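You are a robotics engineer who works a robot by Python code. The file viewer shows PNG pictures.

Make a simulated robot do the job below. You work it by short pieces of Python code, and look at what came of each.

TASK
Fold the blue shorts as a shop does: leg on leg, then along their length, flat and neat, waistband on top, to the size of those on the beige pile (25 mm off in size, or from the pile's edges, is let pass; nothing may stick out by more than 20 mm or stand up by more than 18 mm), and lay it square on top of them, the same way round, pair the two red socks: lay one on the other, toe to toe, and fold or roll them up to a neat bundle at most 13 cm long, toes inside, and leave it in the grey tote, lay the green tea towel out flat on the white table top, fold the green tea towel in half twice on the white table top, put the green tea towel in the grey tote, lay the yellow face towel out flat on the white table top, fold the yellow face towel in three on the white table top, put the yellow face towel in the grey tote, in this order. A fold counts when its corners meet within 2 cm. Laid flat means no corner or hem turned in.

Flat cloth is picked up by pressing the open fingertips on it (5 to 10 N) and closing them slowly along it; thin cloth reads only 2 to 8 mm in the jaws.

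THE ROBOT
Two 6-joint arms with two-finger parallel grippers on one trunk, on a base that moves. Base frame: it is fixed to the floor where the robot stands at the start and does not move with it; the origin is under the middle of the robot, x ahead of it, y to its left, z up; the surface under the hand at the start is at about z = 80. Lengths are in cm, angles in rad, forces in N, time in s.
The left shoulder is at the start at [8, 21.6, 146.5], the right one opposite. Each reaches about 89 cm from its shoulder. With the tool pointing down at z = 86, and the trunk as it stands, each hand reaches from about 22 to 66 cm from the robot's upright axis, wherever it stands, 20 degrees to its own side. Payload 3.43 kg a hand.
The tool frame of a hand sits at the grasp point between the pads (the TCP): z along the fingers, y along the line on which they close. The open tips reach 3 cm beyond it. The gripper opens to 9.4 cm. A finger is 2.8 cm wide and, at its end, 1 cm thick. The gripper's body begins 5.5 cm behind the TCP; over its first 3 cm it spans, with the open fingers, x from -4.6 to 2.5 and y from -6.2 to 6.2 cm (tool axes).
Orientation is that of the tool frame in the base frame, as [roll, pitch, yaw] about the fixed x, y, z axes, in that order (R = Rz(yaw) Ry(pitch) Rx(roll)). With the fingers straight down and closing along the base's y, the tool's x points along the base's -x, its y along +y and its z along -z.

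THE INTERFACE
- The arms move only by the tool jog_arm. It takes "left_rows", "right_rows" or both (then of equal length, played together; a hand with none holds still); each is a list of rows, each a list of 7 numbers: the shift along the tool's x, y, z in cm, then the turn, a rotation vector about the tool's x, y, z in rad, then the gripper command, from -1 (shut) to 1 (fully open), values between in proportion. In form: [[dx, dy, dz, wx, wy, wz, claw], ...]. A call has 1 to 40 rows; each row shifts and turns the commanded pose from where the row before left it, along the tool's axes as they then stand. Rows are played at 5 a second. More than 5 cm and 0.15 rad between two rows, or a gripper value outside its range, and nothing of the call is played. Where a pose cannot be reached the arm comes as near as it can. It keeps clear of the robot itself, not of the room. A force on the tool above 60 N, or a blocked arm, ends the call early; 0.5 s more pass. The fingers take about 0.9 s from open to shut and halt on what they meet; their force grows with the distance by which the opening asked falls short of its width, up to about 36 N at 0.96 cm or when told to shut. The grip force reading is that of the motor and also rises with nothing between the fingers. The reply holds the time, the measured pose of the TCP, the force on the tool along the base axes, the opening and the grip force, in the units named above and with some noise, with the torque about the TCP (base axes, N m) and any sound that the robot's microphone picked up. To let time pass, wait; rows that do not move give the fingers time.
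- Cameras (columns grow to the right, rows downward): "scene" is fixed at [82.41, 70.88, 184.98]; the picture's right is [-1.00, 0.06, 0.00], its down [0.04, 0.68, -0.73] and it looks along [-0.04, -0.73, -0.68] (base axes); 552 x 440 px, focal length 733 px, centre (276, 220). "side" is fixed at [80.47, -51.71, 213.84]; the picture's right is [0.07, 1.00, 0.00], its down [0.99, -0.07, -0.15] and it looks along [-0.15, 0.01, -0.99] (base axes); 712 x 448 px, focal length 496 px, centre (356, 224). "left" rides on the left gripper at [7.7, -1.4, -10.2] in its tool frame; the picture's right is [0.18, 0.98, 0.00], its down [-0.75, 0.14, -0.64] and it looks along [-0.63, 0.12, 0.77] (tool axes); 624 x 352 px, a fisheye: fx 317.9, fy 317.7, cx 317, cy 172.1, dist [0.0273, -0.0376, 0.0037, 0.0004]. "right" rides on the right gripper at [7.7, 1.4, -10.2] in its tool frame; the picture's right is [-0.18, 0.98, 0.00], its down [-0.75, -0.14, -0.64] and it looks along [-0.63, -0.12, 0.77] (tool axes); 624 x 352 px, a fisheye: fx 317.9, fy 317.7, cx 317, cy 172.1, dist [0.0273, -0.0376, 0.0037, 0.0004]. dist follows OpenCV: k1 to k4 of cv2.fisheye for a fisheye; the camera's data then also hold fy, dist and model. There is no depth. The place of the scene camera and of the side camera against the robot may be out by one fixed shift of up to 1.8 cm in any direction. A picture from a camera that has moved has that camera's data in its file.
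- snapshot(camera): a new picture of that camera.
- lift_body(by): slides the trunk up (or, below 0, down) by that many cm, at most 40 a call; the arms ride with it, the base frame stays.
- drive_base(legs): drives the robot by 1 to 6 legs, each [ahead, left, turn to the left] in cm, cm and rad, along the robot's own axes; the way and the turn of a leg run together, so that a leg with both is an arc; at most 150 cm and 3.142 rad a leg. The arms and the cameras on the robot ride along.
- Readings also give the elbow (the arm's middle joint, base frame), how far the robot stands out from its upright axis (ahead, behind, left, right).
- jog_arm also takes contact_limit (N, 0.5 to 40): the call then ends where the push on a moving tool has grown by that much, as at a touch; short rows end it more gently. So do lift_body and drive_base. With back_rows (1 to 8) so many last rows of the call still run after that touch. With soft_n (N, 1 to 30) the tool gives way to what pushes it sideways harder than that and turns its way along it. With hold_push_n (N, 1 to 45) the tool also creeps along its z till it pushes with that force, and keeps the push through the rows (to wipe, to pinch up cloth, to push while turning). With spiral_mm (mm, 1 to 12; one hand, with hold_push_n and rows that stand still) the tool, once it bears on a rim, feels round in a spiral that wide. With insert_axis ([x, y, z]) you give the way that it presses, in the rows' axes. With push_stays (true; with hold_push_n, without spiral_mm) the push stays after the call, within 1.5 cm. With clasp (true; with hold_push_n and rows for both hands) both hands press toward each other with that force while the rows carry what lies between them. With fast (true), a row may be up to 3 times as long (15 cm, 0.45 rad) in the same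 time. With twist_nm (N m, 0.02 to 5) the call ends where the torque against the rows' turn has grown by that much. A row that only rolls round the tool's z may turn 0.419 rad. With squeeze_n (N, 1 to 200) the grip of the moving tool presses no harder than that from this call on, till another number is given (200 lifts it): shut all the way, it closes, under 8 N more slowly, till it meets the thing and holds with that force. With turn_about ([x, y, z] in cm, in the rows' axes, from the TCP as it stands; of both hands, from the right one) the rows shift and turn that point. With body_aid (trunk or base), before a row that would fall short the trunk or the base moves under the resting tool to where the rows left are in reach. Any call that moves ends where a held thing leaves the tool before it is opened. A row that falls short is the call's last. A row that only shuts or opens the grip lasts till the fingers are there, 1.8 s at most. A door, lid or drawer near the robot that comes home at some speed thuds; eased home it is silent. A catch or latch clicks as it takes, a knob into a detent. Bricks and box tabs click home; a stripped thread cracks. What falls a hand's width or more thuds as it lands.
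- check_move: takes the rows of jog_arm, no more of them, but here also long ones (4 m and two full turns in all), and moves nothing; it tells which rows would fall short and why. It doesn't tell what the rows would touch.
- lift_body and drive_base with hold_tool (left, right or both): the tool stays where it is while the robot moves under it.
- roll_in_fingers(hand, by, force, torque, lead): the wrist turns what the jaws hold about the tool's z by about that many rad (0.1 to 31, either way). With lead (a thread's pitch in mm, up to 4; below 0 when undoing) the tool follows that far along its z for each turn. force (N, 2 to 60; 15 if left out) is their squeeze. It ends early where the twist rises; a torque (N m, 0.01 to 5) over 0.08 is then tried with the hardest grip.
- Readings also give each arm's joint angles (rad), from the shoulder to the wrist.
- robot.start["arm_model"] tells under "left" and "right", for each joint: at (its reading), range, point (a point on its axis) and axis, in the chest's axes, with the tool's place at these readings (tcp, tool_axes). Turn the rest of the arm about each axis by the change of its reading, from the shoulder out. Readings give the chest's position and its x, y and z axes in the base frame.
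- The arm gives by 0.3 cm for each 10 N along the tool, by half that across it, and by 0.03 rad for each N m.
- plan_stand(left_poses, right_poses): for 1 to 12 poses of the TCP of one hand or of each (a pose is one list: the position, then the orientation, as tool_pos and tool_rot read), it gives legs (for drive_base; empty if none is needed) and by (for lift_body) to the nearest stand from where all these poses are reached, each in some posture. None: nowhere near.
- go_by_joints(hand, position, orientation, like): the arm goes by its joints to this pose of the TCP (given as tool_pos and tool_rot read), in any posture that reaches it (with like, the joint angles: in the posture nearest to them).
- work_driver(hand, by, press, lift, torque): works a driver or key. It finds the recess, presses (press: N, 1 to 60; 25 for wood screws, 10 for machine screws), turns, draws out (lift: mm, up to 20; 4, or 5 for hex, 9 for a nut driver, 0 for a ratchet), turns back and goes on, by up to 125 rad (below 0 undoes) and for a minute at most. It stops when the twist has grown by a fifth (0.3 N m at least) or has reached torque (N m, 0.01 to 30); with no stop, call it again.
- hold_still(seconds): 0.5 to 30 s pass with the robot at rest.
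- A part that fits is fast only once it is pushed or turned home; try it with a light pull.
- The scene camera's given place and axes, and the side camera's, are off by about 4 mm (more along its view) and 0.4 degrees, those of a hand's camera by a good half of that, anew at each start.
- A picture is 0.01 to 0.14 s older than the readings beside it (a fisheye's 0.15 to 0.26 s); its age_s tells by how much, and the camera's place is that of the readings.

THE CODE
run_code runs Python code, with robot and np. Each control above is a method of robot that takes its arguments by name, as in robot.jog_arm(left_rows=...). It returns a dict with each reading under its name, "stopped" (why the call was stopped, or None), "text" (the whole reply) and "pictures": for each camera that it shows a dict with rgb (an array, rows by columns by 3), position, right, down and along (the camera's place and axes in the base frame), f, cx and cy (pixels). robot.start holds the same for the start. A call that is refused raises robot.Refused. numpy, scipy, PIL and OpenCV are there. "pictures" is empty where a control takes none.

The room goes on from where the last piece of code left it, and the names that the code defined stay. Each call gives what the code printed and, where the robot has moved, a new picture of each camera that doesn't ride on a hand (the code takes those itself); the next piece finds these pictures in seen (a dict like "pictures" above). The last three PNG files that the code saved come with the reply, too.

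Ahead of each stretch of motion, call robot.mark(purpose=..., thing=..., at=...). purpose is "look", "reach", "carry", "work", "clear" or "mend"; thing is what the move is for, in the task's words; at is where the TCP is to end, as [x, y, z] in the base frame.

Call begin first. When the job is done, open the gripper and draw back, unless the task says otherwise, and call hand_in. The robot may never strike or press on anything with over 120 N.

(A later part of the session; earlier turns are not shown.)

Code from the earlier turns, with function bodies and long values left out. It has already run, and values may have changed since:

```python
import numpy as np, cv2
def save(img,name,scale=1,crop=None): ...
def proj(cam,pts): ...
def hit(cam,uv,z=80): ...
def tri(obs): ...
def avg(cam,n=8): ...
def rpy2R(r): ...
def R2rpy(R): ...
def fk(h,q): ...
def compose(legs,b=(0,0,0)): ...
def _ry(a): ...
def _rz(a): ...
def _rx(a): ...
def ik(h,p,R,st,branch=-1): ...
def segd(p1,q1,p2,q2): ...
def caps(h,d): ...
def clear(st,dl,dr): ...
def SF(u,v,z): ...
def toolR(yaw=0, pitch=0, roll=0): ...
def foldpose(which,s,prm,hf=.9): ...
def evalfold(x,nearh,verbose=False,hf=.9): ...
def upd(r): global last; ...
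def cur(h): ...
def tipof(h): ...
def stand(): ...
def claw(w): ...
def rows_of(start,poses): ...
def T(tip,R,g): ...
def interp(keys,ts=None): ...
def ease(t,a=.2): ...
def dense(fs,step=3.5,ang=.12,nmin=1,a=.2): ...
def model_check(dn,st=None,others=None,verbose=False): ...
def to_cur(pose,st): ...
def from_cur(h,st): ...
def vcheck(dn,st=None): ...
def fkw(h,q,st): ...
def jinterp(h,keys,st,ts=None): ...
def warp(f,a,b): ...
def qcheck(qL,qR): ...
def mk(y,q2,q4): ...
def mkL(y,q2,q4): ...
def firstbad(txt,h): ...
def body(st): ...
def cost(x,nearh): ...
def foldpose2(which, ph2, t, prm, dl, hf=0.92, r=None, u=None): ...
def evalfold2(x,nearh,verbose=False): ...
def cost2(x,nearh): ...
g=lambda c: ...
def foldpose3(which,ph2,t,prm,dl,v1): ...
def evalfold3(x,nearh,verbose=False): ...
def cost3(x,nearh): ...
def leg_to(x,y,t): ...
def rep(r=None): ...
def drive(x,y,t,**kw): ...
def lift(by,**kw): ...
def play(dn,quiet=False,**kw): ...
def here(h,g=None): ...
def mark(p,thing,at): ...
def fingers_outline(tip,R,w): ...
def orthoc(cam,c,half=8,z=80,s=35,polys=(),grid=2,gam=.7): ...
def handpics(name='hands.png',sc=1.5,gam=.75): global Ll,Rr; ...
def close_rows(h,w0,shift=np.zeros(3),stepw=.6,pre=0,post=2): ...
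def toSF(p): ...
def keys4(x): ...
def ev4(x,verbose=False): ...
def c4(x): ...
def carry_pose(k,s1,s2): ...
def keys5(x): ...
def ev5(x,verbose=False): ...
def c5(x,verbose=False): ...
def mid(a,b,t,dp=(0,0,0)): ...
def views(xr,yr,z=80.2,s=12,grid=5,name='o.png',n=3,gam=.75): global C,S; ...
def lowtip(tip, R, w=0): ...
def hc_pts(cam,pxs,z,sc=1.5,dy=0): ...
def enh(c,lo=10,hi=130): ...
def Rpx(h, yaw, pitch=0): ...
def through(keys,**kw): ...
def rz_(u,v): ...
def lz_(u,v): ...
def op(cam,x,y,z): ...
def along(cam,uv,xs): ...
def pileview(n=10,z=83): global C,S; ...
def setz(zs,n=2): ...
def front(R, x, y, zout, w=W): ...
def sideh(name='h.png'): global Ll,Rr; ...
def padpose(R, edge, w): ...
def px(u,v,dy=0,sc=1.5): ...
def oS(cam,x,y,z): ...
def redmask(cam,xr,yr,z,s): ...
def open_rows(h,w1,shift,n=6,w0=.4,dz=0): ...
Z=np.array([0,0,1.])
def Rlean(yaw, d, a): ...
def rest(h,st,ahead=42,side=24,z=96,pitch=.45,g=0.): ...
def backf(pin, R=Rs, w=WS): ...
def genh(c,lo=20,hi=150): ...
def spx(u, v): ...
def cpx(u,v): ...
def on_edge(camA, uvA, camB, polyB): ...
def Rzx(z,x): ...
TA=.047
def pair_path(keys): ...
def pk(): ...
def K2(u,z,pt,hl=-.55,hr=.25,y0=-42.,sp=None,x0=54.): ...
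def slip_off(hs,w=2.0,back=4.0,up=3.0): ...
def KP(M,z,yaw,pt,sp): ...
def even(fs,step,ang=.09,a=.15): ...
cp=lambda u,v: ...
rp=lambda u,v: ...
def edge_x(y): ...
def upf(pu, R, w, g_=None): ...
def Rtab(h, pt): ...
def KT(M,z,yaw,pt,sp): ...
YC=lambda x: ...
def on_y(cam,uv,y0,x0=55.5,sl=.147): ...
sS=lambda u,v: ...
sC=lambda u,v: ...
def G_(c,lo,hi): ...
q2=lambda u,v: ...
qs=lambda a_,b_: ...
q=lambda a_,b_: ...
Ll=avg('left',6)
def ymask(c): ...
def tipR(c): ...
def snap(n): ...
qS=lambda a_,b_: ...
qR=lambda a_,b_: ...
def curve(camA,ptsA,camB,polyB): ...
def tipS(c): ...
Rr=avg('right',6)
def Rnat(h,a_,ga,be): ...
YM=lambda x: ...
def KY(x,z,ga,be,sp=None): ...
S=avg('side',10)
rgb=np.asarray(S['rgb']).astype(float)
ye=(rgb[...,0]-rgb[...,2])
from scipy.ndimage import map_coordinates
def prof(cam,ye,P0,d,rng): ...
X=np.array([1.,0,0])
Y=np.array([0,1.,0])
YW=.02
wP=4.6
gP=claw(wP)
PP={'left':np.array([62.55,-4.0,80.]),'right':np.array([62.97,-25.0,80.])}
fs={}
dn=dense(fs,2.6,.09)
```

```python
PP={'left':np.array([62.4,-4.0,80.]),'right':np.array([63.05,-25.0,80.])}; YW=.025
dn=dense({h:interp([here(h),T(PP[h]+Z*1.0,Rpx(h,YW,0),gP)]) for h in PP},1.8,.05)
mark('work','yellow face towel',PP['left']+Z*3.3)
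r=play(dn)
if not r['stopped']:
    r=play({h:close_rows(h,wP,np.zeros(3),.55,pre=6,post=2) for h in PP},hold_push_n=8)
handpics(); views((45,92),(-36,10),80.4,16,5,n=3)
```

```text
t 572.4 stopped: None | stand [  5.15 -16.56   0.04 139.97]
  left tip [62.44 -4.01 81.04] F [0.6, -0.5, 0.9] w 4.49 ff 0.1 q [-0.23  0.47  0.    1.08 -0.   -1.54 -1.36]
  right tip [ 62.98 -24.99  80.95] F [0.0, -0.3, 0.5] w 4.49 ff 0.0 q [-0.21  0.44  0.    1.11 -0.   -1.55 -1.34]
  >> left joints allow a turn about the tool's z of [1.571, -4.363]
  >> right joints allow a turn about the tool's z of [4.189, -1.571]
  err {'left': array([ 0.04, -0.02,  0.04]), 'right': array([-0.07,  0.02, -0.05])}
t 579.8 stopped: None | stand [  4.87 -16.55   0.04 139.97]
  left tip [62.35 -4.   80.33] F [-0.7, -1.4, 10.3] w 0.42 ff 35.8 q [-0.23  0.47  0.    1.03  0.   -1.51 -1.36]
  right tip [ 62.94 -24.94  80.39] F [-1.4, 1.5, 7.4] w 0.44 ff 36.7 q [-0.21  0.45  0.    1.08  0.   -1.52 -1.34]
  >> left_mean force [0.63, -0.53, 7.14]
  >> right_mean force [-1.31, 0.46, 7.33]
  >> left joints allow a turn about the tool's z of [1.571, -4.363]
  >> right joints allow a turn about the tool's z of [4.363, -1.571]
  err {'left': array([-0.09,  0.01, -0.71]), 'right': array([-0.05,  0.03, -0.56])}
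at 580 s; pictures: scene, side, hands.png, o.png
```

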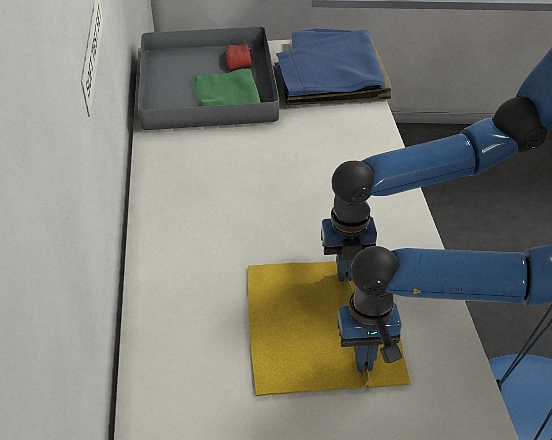

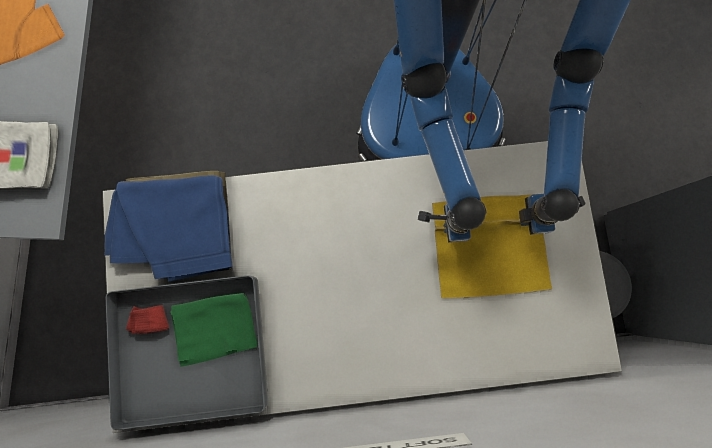

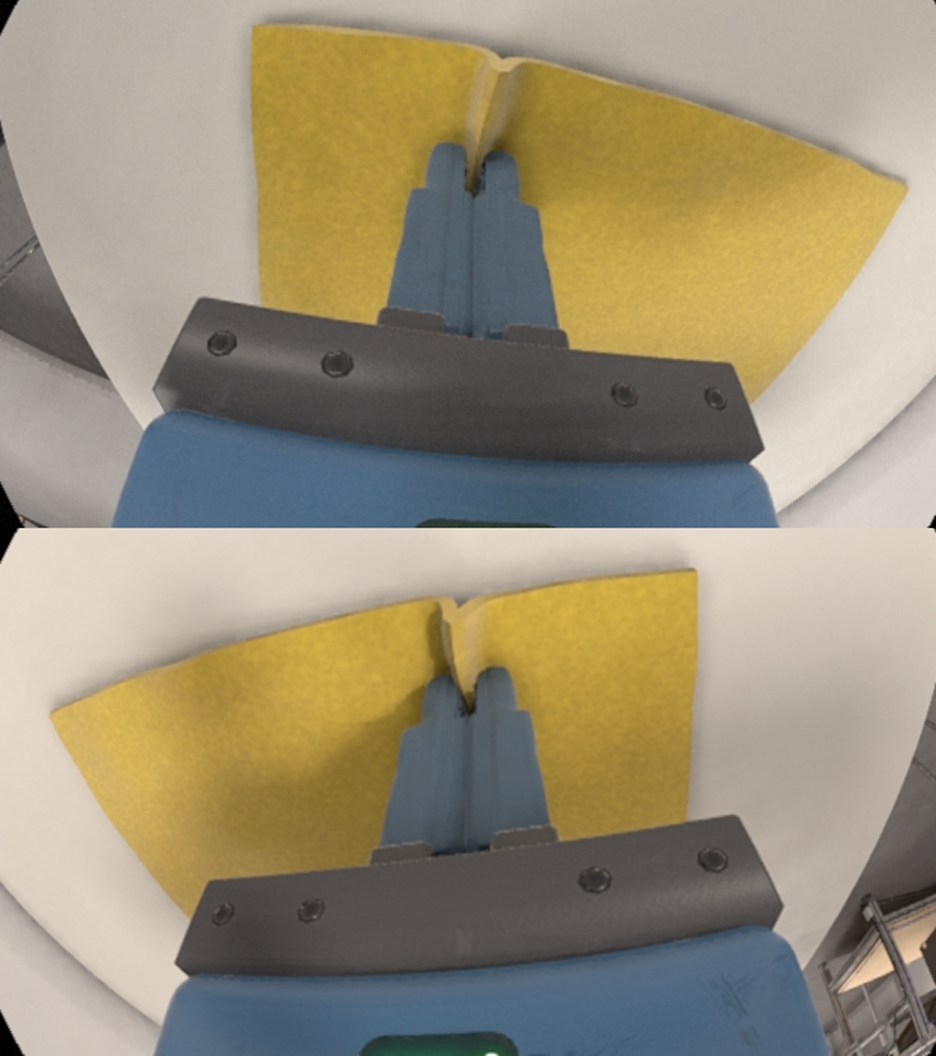

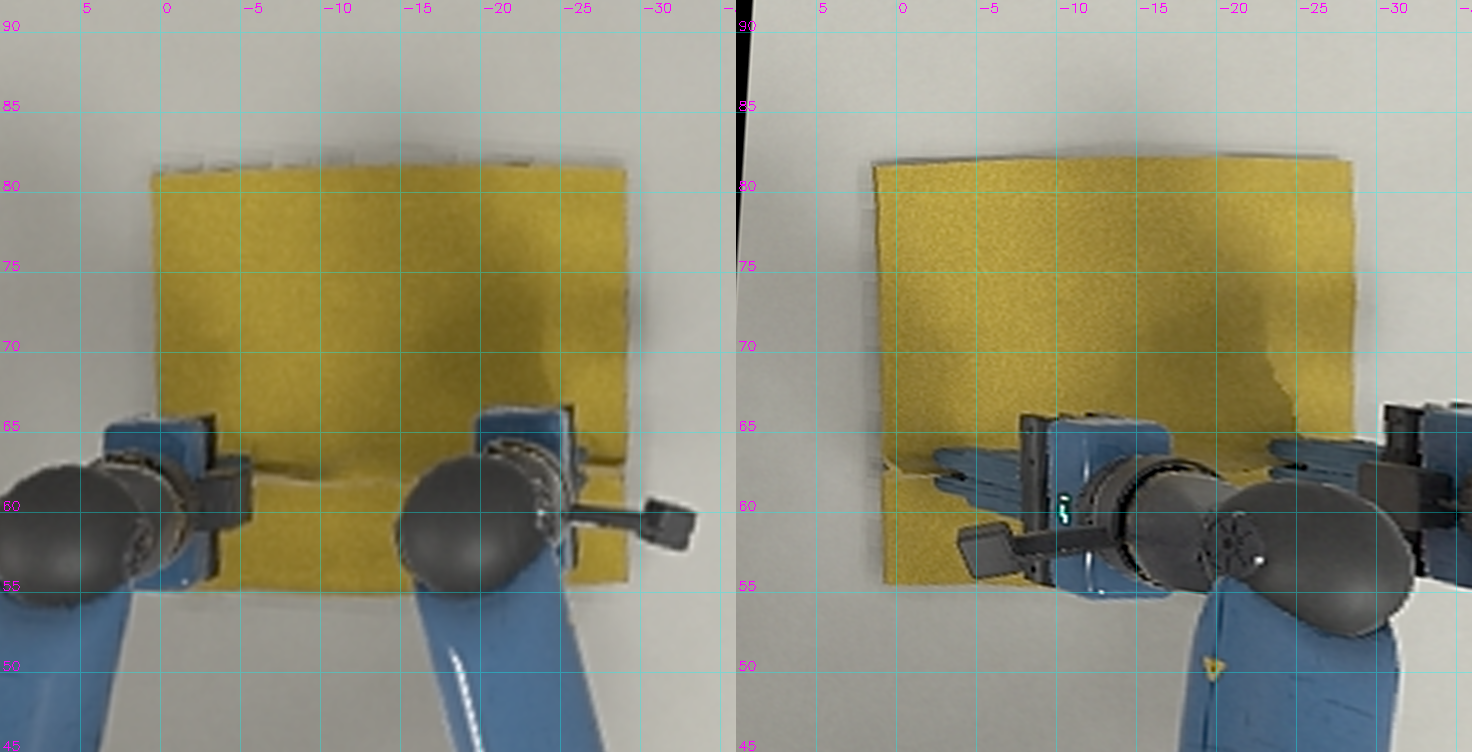

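```python
SPF=np.linalg.norm((tipof('left')-tipof('right'))[:2])+.15; M0=(tipof('left')+tipof('right'))/2; print(SPF,M0)
YF=lambda x:M0[1]+(x-M0[0])*np.tan(TA)*.7
def KF(x,z,pt,yaw=TA,dy=0): return KP((x,YF(x)+dy),z,yaw,pt,SPF)
keys=[pk(),KF(62.65,84.3,0,.028),KF(61.6,88.8,.1,.032),KF(55.5,94,.33,.04),KF(49.5,97.8,.45),KF(47.5,100.6,.47)]
dn=even(pair_path(keys),1.7,.07,a=.3); print(len(dn['left']),model_check(dn))
k2=[keys[-1],KF(47.5,98.6,.45),KF(51.5,97.5,.4),KF(55.5,95.3,.35),KF(58.3,92,.3),KF(59.3,89,.33),KF(56,86.3,.55),KF(52.5,83.5,.75),KF(50.8,81.6,.9)]
d2=even(pair_path(k2),1.5,.07); print(len(d2['left']),model_check(d2))
mark('work','yellow face towel',dn['left'][-1][0])
r=play(dn)
r=upd(robot.hold_still(seconds=1.5))
handpics()
```

```text
21.0980710517203 [ 62.64463247 -14.47388232  80.3600158 ]
24 ((np.float64(0.16), 'left', 23, array([-0.44, -0.1 ,  0.  ,  2.38, -0.2 , -1.85, -1.23]), np.float64(-36.0)), (np.float64(9.7), 'Rfa-col', 23))
26 ((np.float64(0.16), 'left', 0, array([-0.44, -0.1 ,  0.  ,  2.38, -0.2 , -1.84, -1.23]), np.float64(-35.9)), (np.float64(9.6), 'Rfa-col', 19))
t 585.0 stopped: None | stand [  5.11 -16.56   0.04 139.97]
  left tip [ 47.05  -4.44 100.13] F [0.1, 0.0, -1.2] w 0.4 ff 36.1 q [-0.44 -0.11  0.    2.38 -0.2  -1.84 -1.22]
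  right tip [ 48.1  -25.47 100.29] F [0.7, -0.7, 0.5] w 0.42 ff 36.8 q [-0.42 -0.11  0.    2.38 -0.2  -1.84 -1.24]
  >> left joints allow a turn about the tool's z of [1.745, -4.189]
  >> right joints allow a turn about the tool's z of [4.189, -1.745]
  err {'left': array([ 0.05, -0.  , -0.46]), 'right': array([ 0.12,  0.06, -0.3 ])}
at 587 s; pictures: scene, side, hands.png
```

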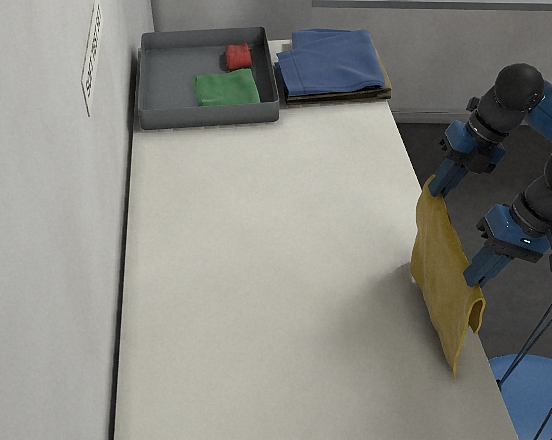

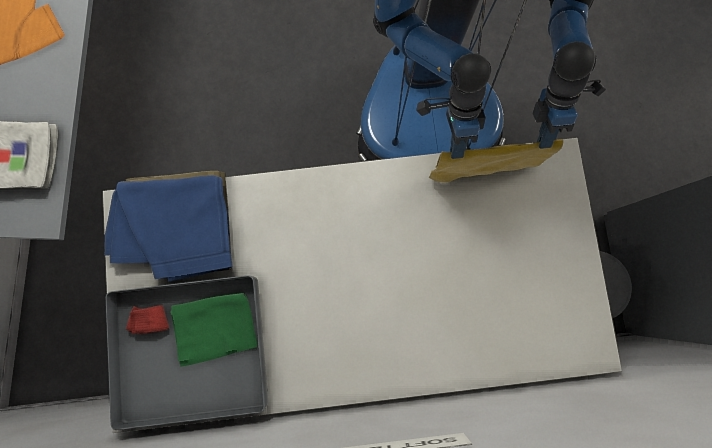

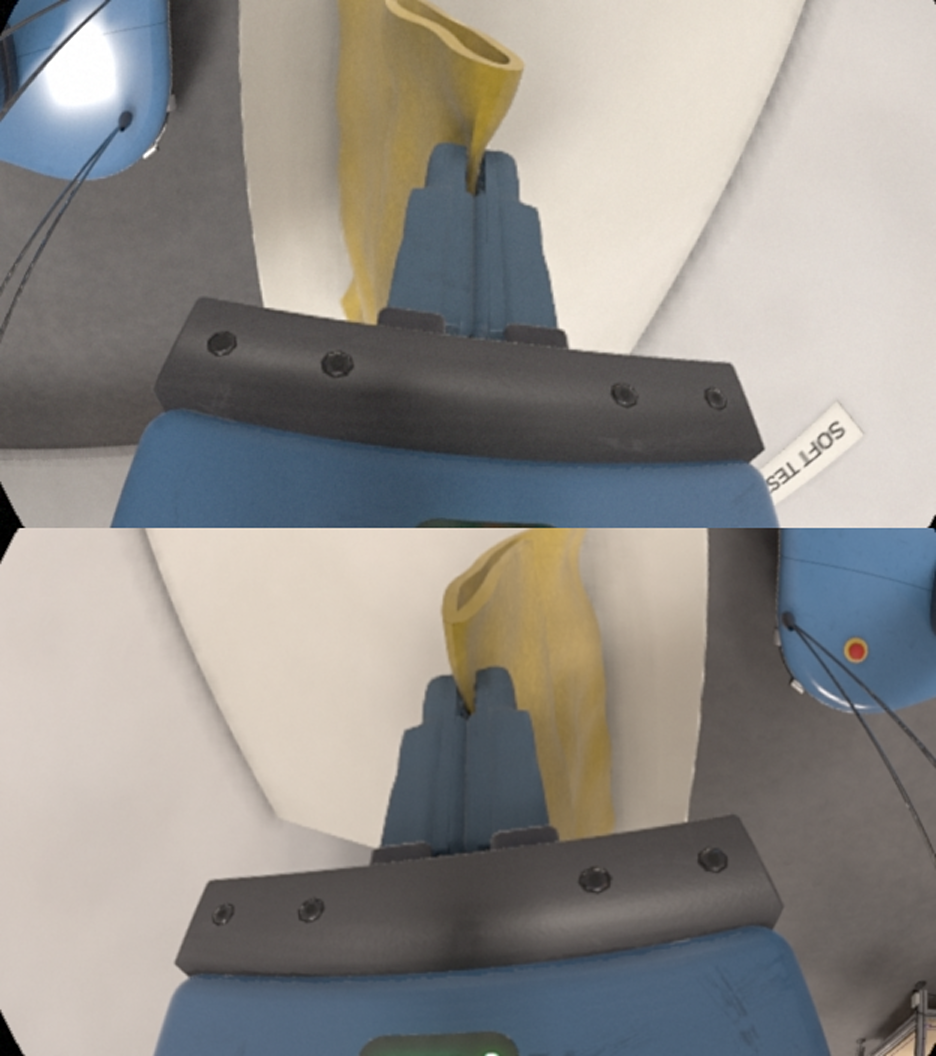

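```python
S=avg('side',4); C=avg('scene',4); Ll=avg('left',4); Rr=avg('right',4)
save(C['rgb'],'c.png',5,(395,165,505,390)); save(S['rgb'],'c2.png',8,(420,130,575,200))
save(np.hstack([np.asarray(Ll['rgb'])[0:230,200:380],np.asarray(Rr['rgb'])[0:230,270:450]]),'c3.png',4)
```

```text
at 588 s; pictures: c.png, c2.png, c3.png
```

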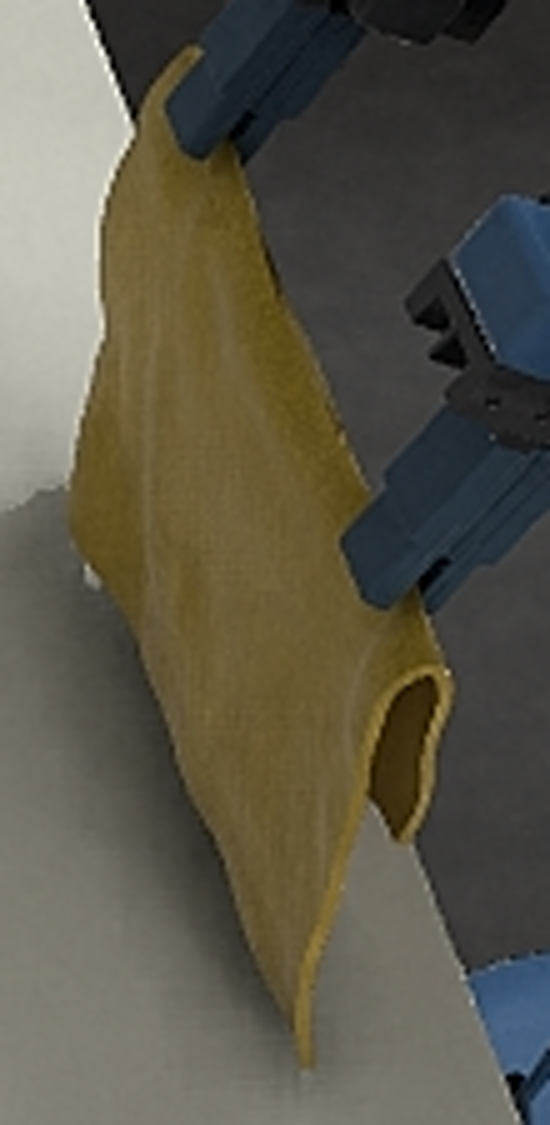

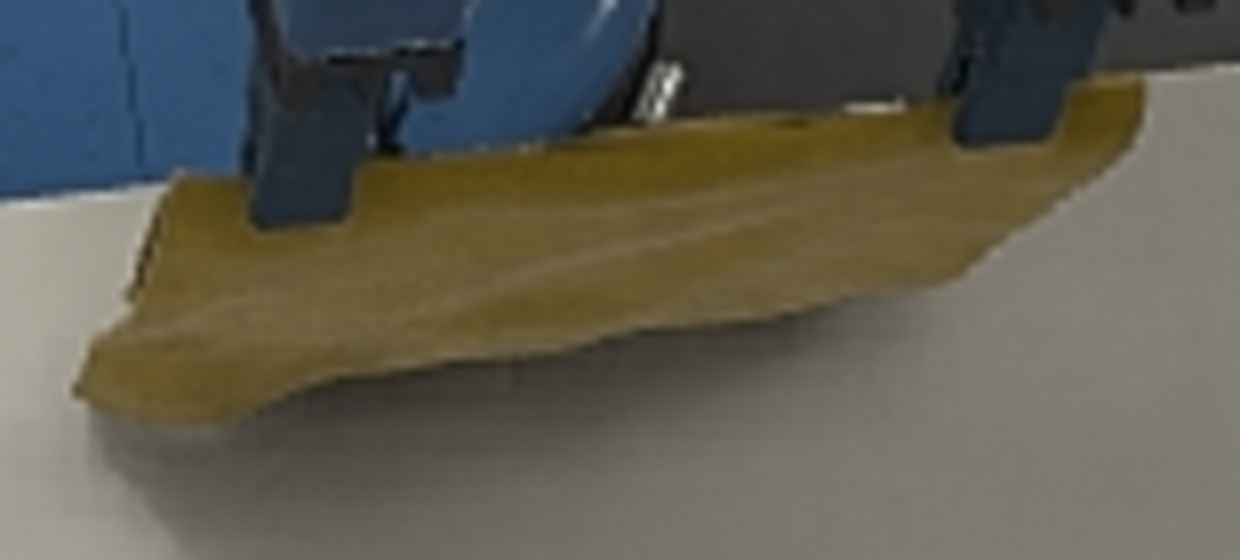

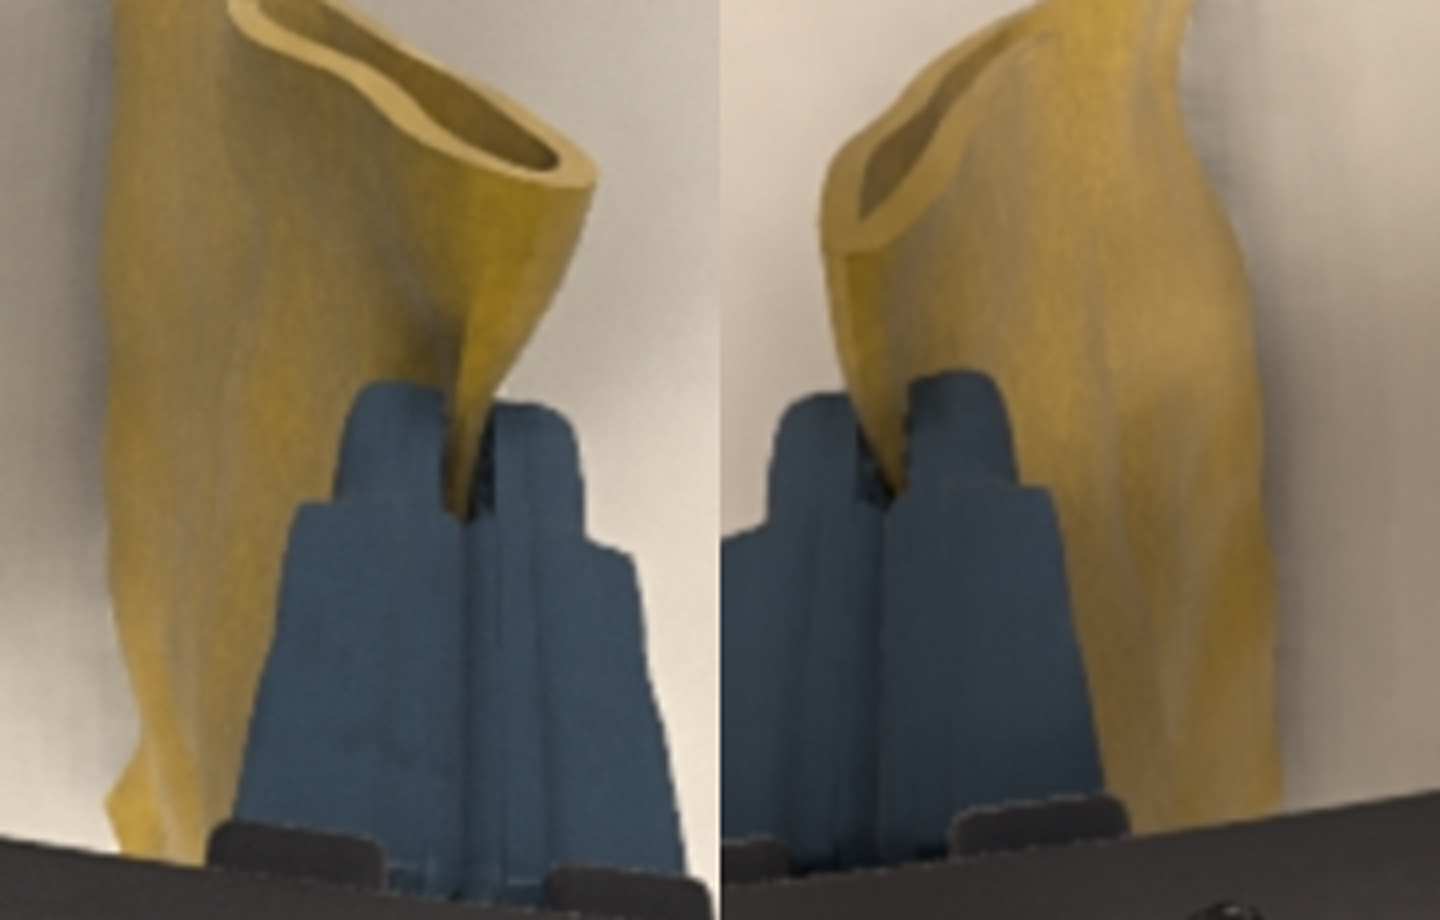

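```python
qC=lambda a_,b_:(395+a_/5-.4,165+b_/5-.4); qS=lambda a_,b_:(420+a_/8-.44,130+b_/8-.44)
print('LB',tri([(C,qC(305,1070)),(S,qS(965,275))]))
print('RB',tri([(Ll,(200+105/4-.4,805/4-.4)),(S,qS(74,393))]))
print('flapL',tri([(C,qC(405,842)),(Ll,(200+235/4-.4,10/4-.4))]))
print('noseL',tri([(C,qC(445,668)),(Ll,(200+597/4-.4,180/4-.4))]))
for uv in ((200,430),(400,370),(600,340),(800,312)): print(hit(S,qS(*uv),81.7).round(1))
```

```text
LB (array([47.57046827,  1.12793065, 81.9245287 ]), [np.float64(0.41985467482741234), np.float64(0.4198546748274166)])
RB (array([ 48.73827511, -29.50770949,  80.68399999]), [np.float64(0.17437449460232185), np.float64(0.17437449460232712)])
flapL (array([46.05707078, -0.57406282, 91.81575207]), [np.float64(0.05652535800352461), np.float64(0.0565253580035251)])
noseL (array([ 46.76826352,  -0.03743306, 101.11471361]), [np.float64(0.17490733708479245), np.float64(0.17490733708477724)])
[ 50.7 -25.4  81.7]
[ 49.1 -18.4  81.7]
[ 48.5 -11.5  81.7]
[48.  -4.5 81.7]
at 588 s; pictures: none, as the robot has not moved
```

```python
k2=[pk(),KF(48.7,98.9,.46),KF(53,97.8,.42),KF(56.8,95.7,.37),KF(59.6,92.6,.33),KF(60.7,89.8,.35)]
d2=even(pair_path(k2),1.3,.07,a=.25); print(len(d2['left']),model_check(d2))
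mark('work','yellow face towel',d2['left'][-1][0])
r=play(d2)
handpics(); C=avg('scene',3); save(C['rgb'],'c.png',5,(340,200,500,410))
```

```text
19 ((np.float64(0.17), 'right', 0, array([-0.42, -0.11,  0.  ,  2.38, -0.2 , -1.84, -1.25]), np.float64(-35.9)), (np.float64(9.7), 'Rfa-col', 2))
t 592.4 stopped: None | stand [  5.13 -16.56   0.04 139.97]
  left tip [60.25 -4.01 89.8 ] F [1.3, -0.4, 0.9] w 0.4 ff 36.2 q [-0.28  0.18  0.    1.73 -0.1  -1.57 -1.3 ]
  right tip [ 61.27 -25.05  89.83] F [-0.6, -0.7, 1.0] w 0.42 ff 36.1 q [-0.26  0.17  0.    1.74 -0.08 -1.57 -1.33]
  >> left joints allow a turn about the tool's z of [1.571, -4.189]
  >> right joints allow a turn about the tool's z of [4.189, -1.571]
  err {'left': array([ 0.05, -0.01,  0.  ]), 'right': array([0.08, 0.01, 0.03])}
at 592 s; pictures: scene, side, hands.png, c.png
```

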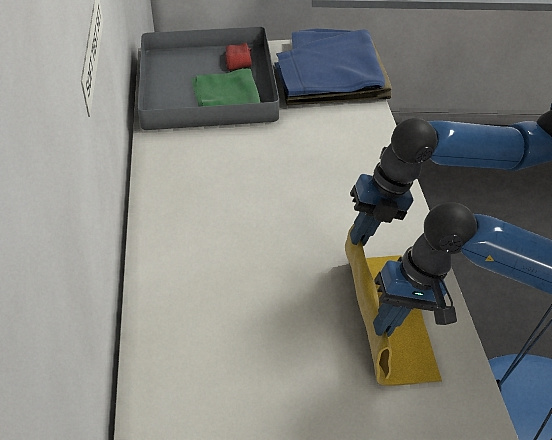

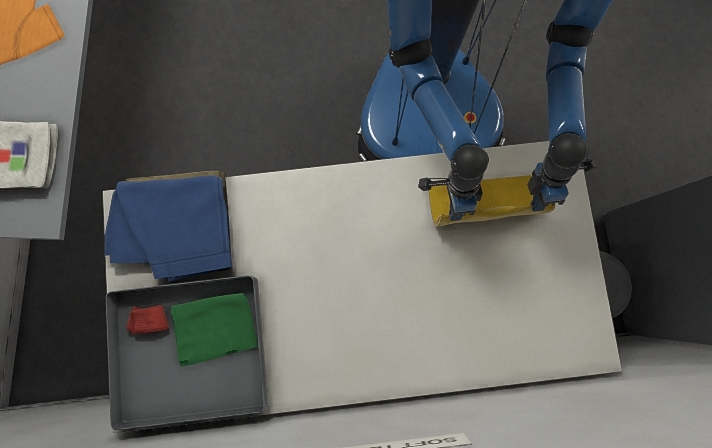

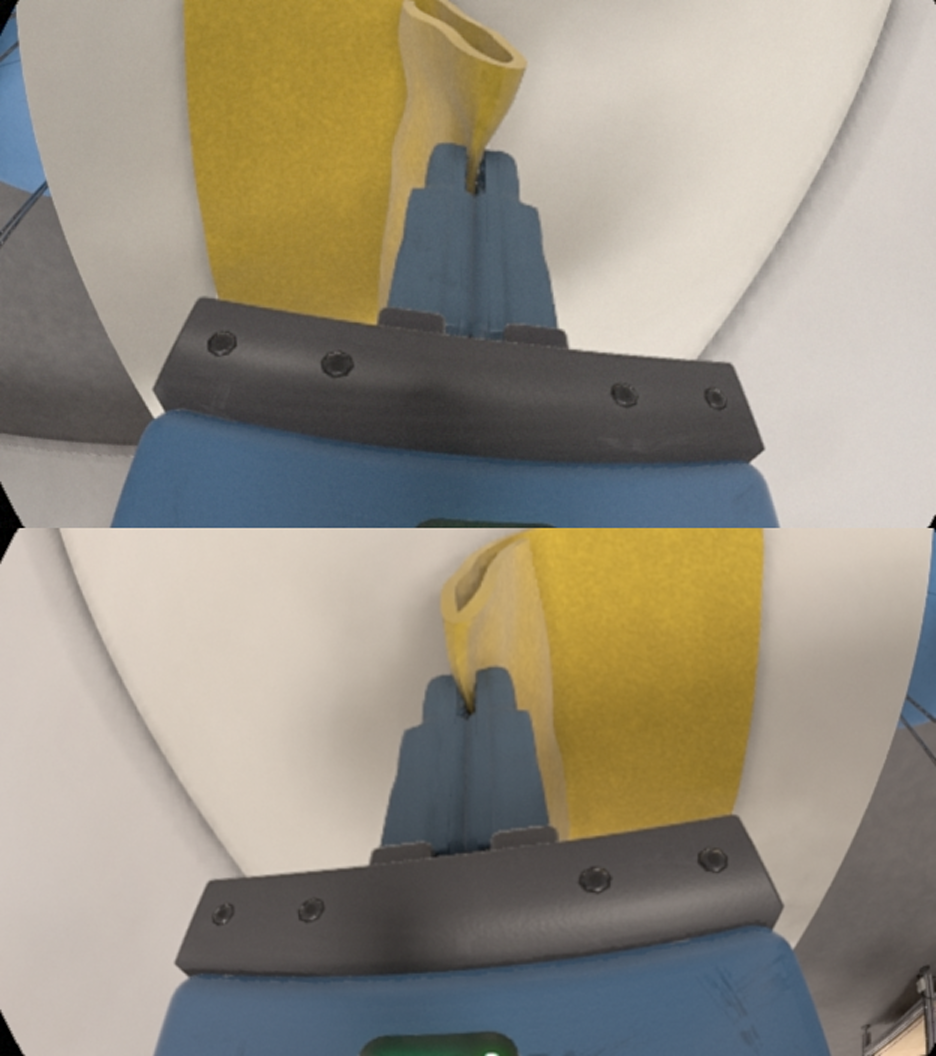

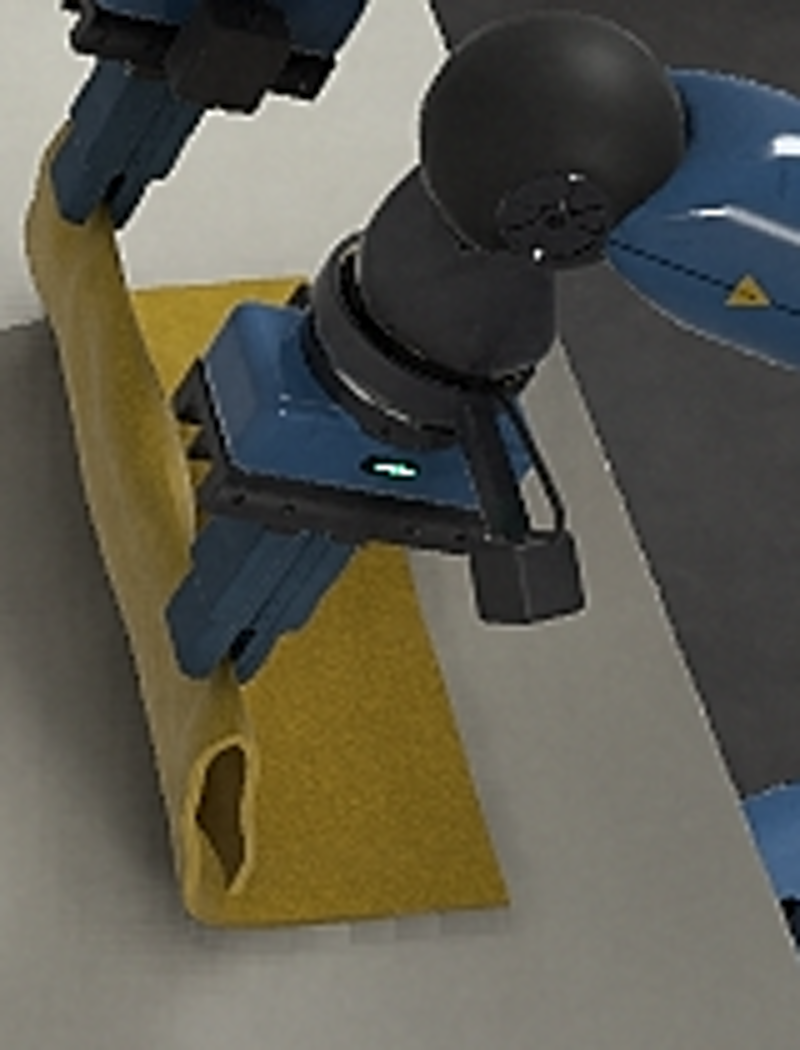

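```python
print([hit(Ll,px(*p_),80.3).round(2) for p_ in ((184,5),(190,150),(216,290))])
print([hit(Rr,px(*p_,528),80.3).round(2) for p_ in ((763,535),(757,680),(734,810))])
print('scene L corner',hit(C,(340+510/5-.4,200+905/5-.4),80.2).round(2),'bend',hit(C,(340+205/5-.4,200+925/5-.4),80.2).round(2),'R',hit(C,(340+305/5-.4,200+278/5-.4),80.3).round(2))
views((40,70),(-34,6),80.3,20,5,n=4)
print('noseL',tri([(C,(340+245/5-.4,200+737/5-.4)),(Ll,px(525,65))]),'flapL',tri([(C,(340+233/5-.4,200+893/5-.4)),(Ll,px(406,4))]))
```

```text
[array([49.59, -0.77, 80.3 ]), array([49.66, -7.88, 80.3 ]), array([ 50.01, -17.3 ,  80.3 ])]
[array([ 51.23, -29.08,  80.3 ]), array([ 50.67, -21.96,  80.3 ]), array([ 50.21, -13.29,  80.3 ])]
scene L corner [49.91  0.26 80.2 ] bend [60.38  0.43 80.2 ] R [ 51.38 -29.5   80.3 ]
noseL (array([60.1887631 ,  0.38209129, 90.68277637]), [np.float64(0.1371455232503809), np.float64(0.13714552325037507)]) flapL (array([59.33132095, -0.37204537, 80.78642437]), [np.float64(0.02307461267754559), np.float64(0.023074612677542128)])
at 592 s; pictures: o.png
```

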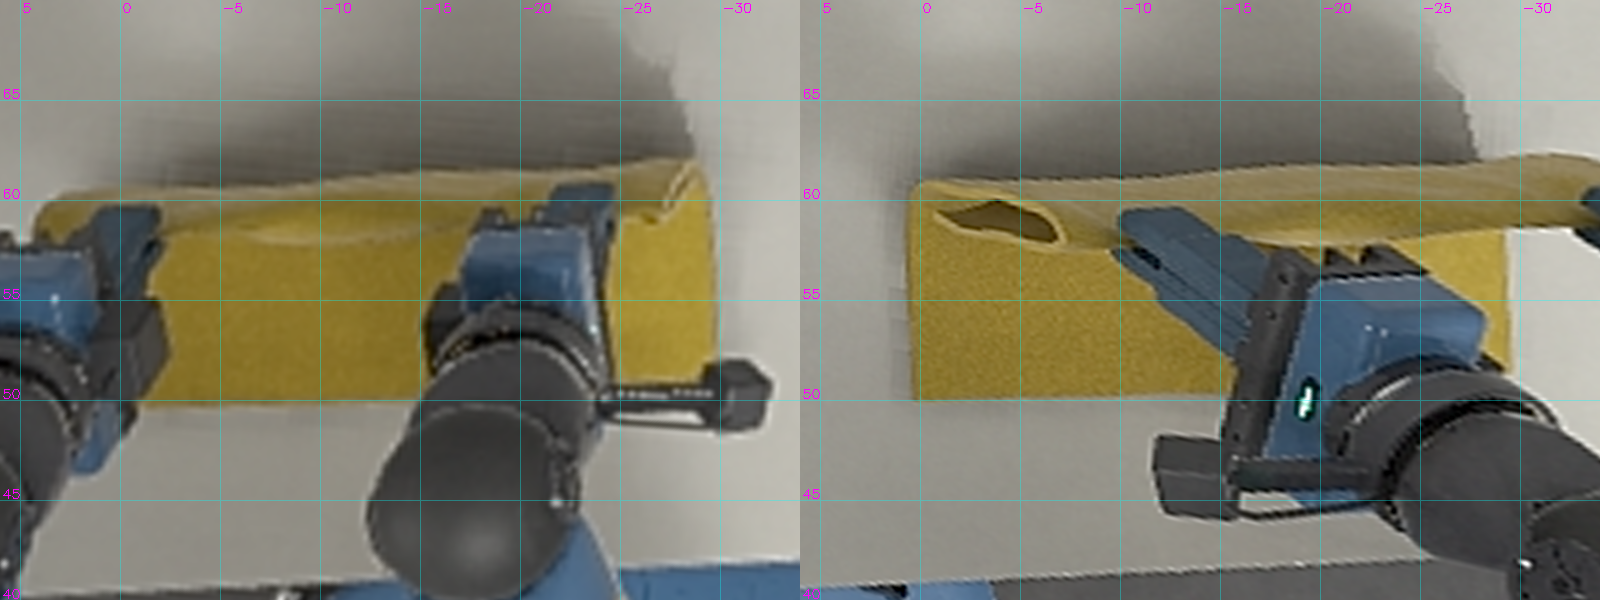

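```python
k3=[pk(),KF(60.8,88.3,.38),KF(58,87.2,.52,.05,-.05),KF(54.7,85.0,.72,.056,-.1),KF(52.45,81.7,.9,.06,-.15)]
d3=even(pair_path(k3),1.1,.06,a=.25); print(len(d3['left']),model_check(d3))
mark('work','yellow face towel',d3['left'][-1][0])
r=play(d3)
handpics(); C=avg('scene',3); save(C['rgb'],'c.png',5,(350,210,510,410))
```

```text
18 ((np.float64(0.44), 'left', 0, array([-0.28,  0.18,  0.  ,  1.73, -0.1 , -1.56, -1.3 ]), np.float64(-18.4)), (np.float64(9.5), 'Rfa-col', 9))
t 596.3 stopped: None | stand [  5.1  -16.57   0.04 139.97]
  left tip [51.76 -4.45 81.66] F [1.9, -0.2, 2.0] w 0.4 ff 35.7 q [-0.52 -0.3   0.    1.73 -0.66 -0.72 -0.69]
  right tip [ 53.   -25.43  81.71] F [0.5, -1.2, 1.7] w 0.4 ff 35.5 q [-0.45 -0.31  0.    1.74 -0.57 -0.67 -0.82]
  >> left joints allow a turn about the tool's z of [2.269, -3.665]
  >> right joints allow a turn about the tool's z of [3.84, -2.094]
  err {'left': array([-0.06, -0.03, -0.04]), 'right': array([-0.08,  0.06,  0.02])}
at 596 s; pictures: scene, side, hands.png, c.png
```

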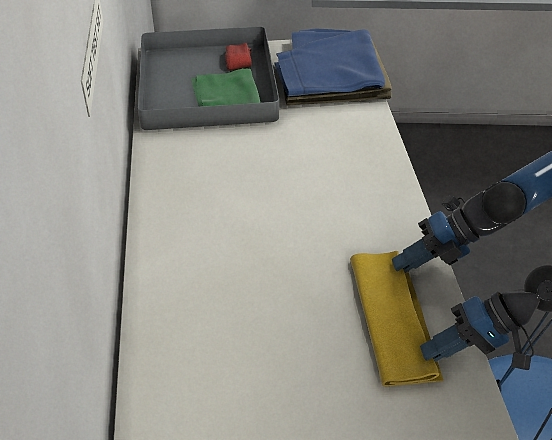

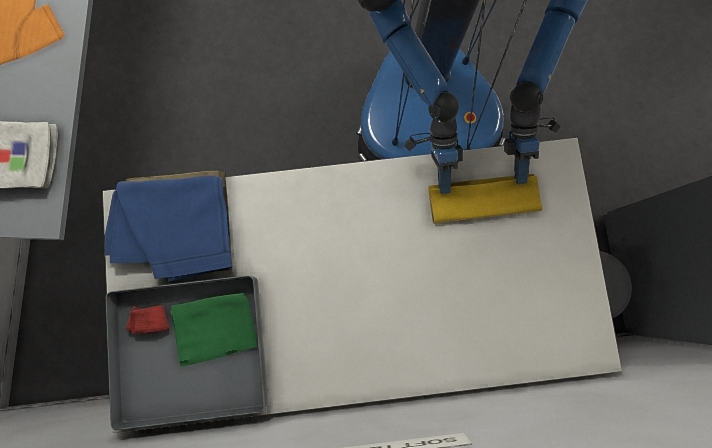

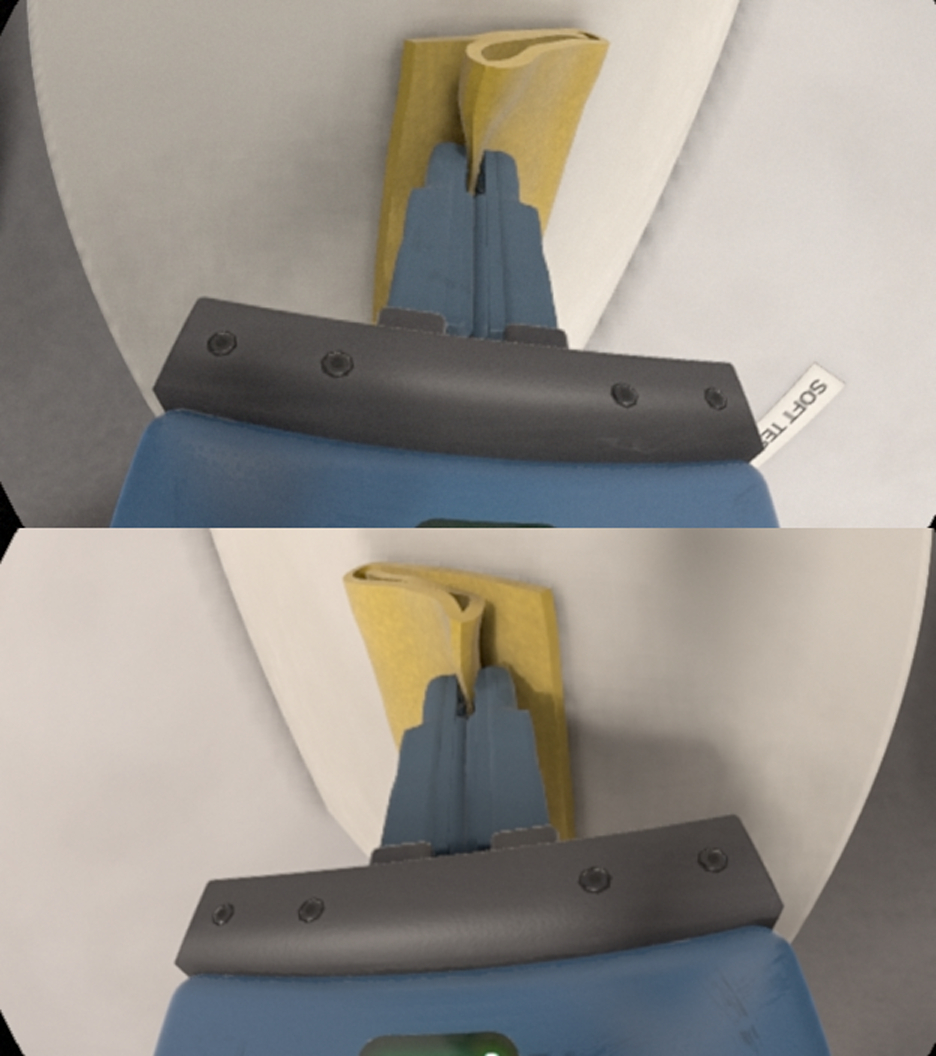

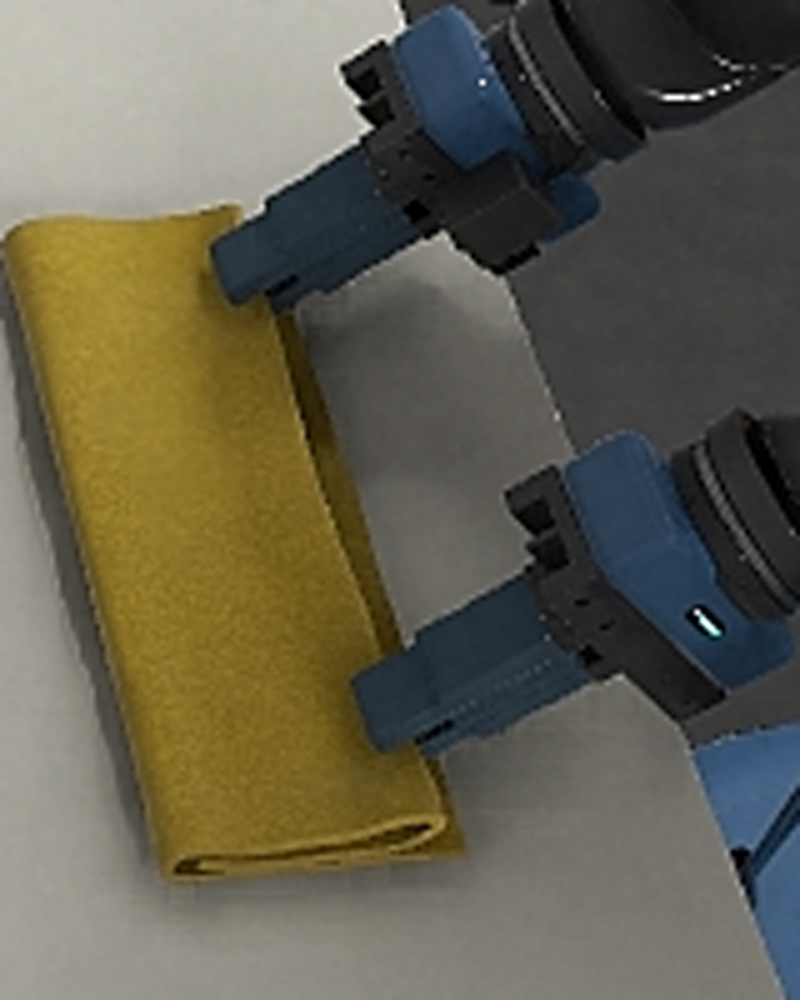

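```python
Ll=avg('left',6); Rr=avg('right',6); C=avg('scene',8); S=avg('side',6)
save(np.vstack([np.asarray(Ll['rgb'])[5:65,255:420],np.asarray(Rr['rgb'])[10:70,220:385]]),'c.png',9)
save(C['rgb'],'c2.png',18,(376,362,450,392))
views((42,66),(-34,6),81,20,2,n=4)
```

```text
at 596 s; pictures: c.png, c2.png, o.png
```

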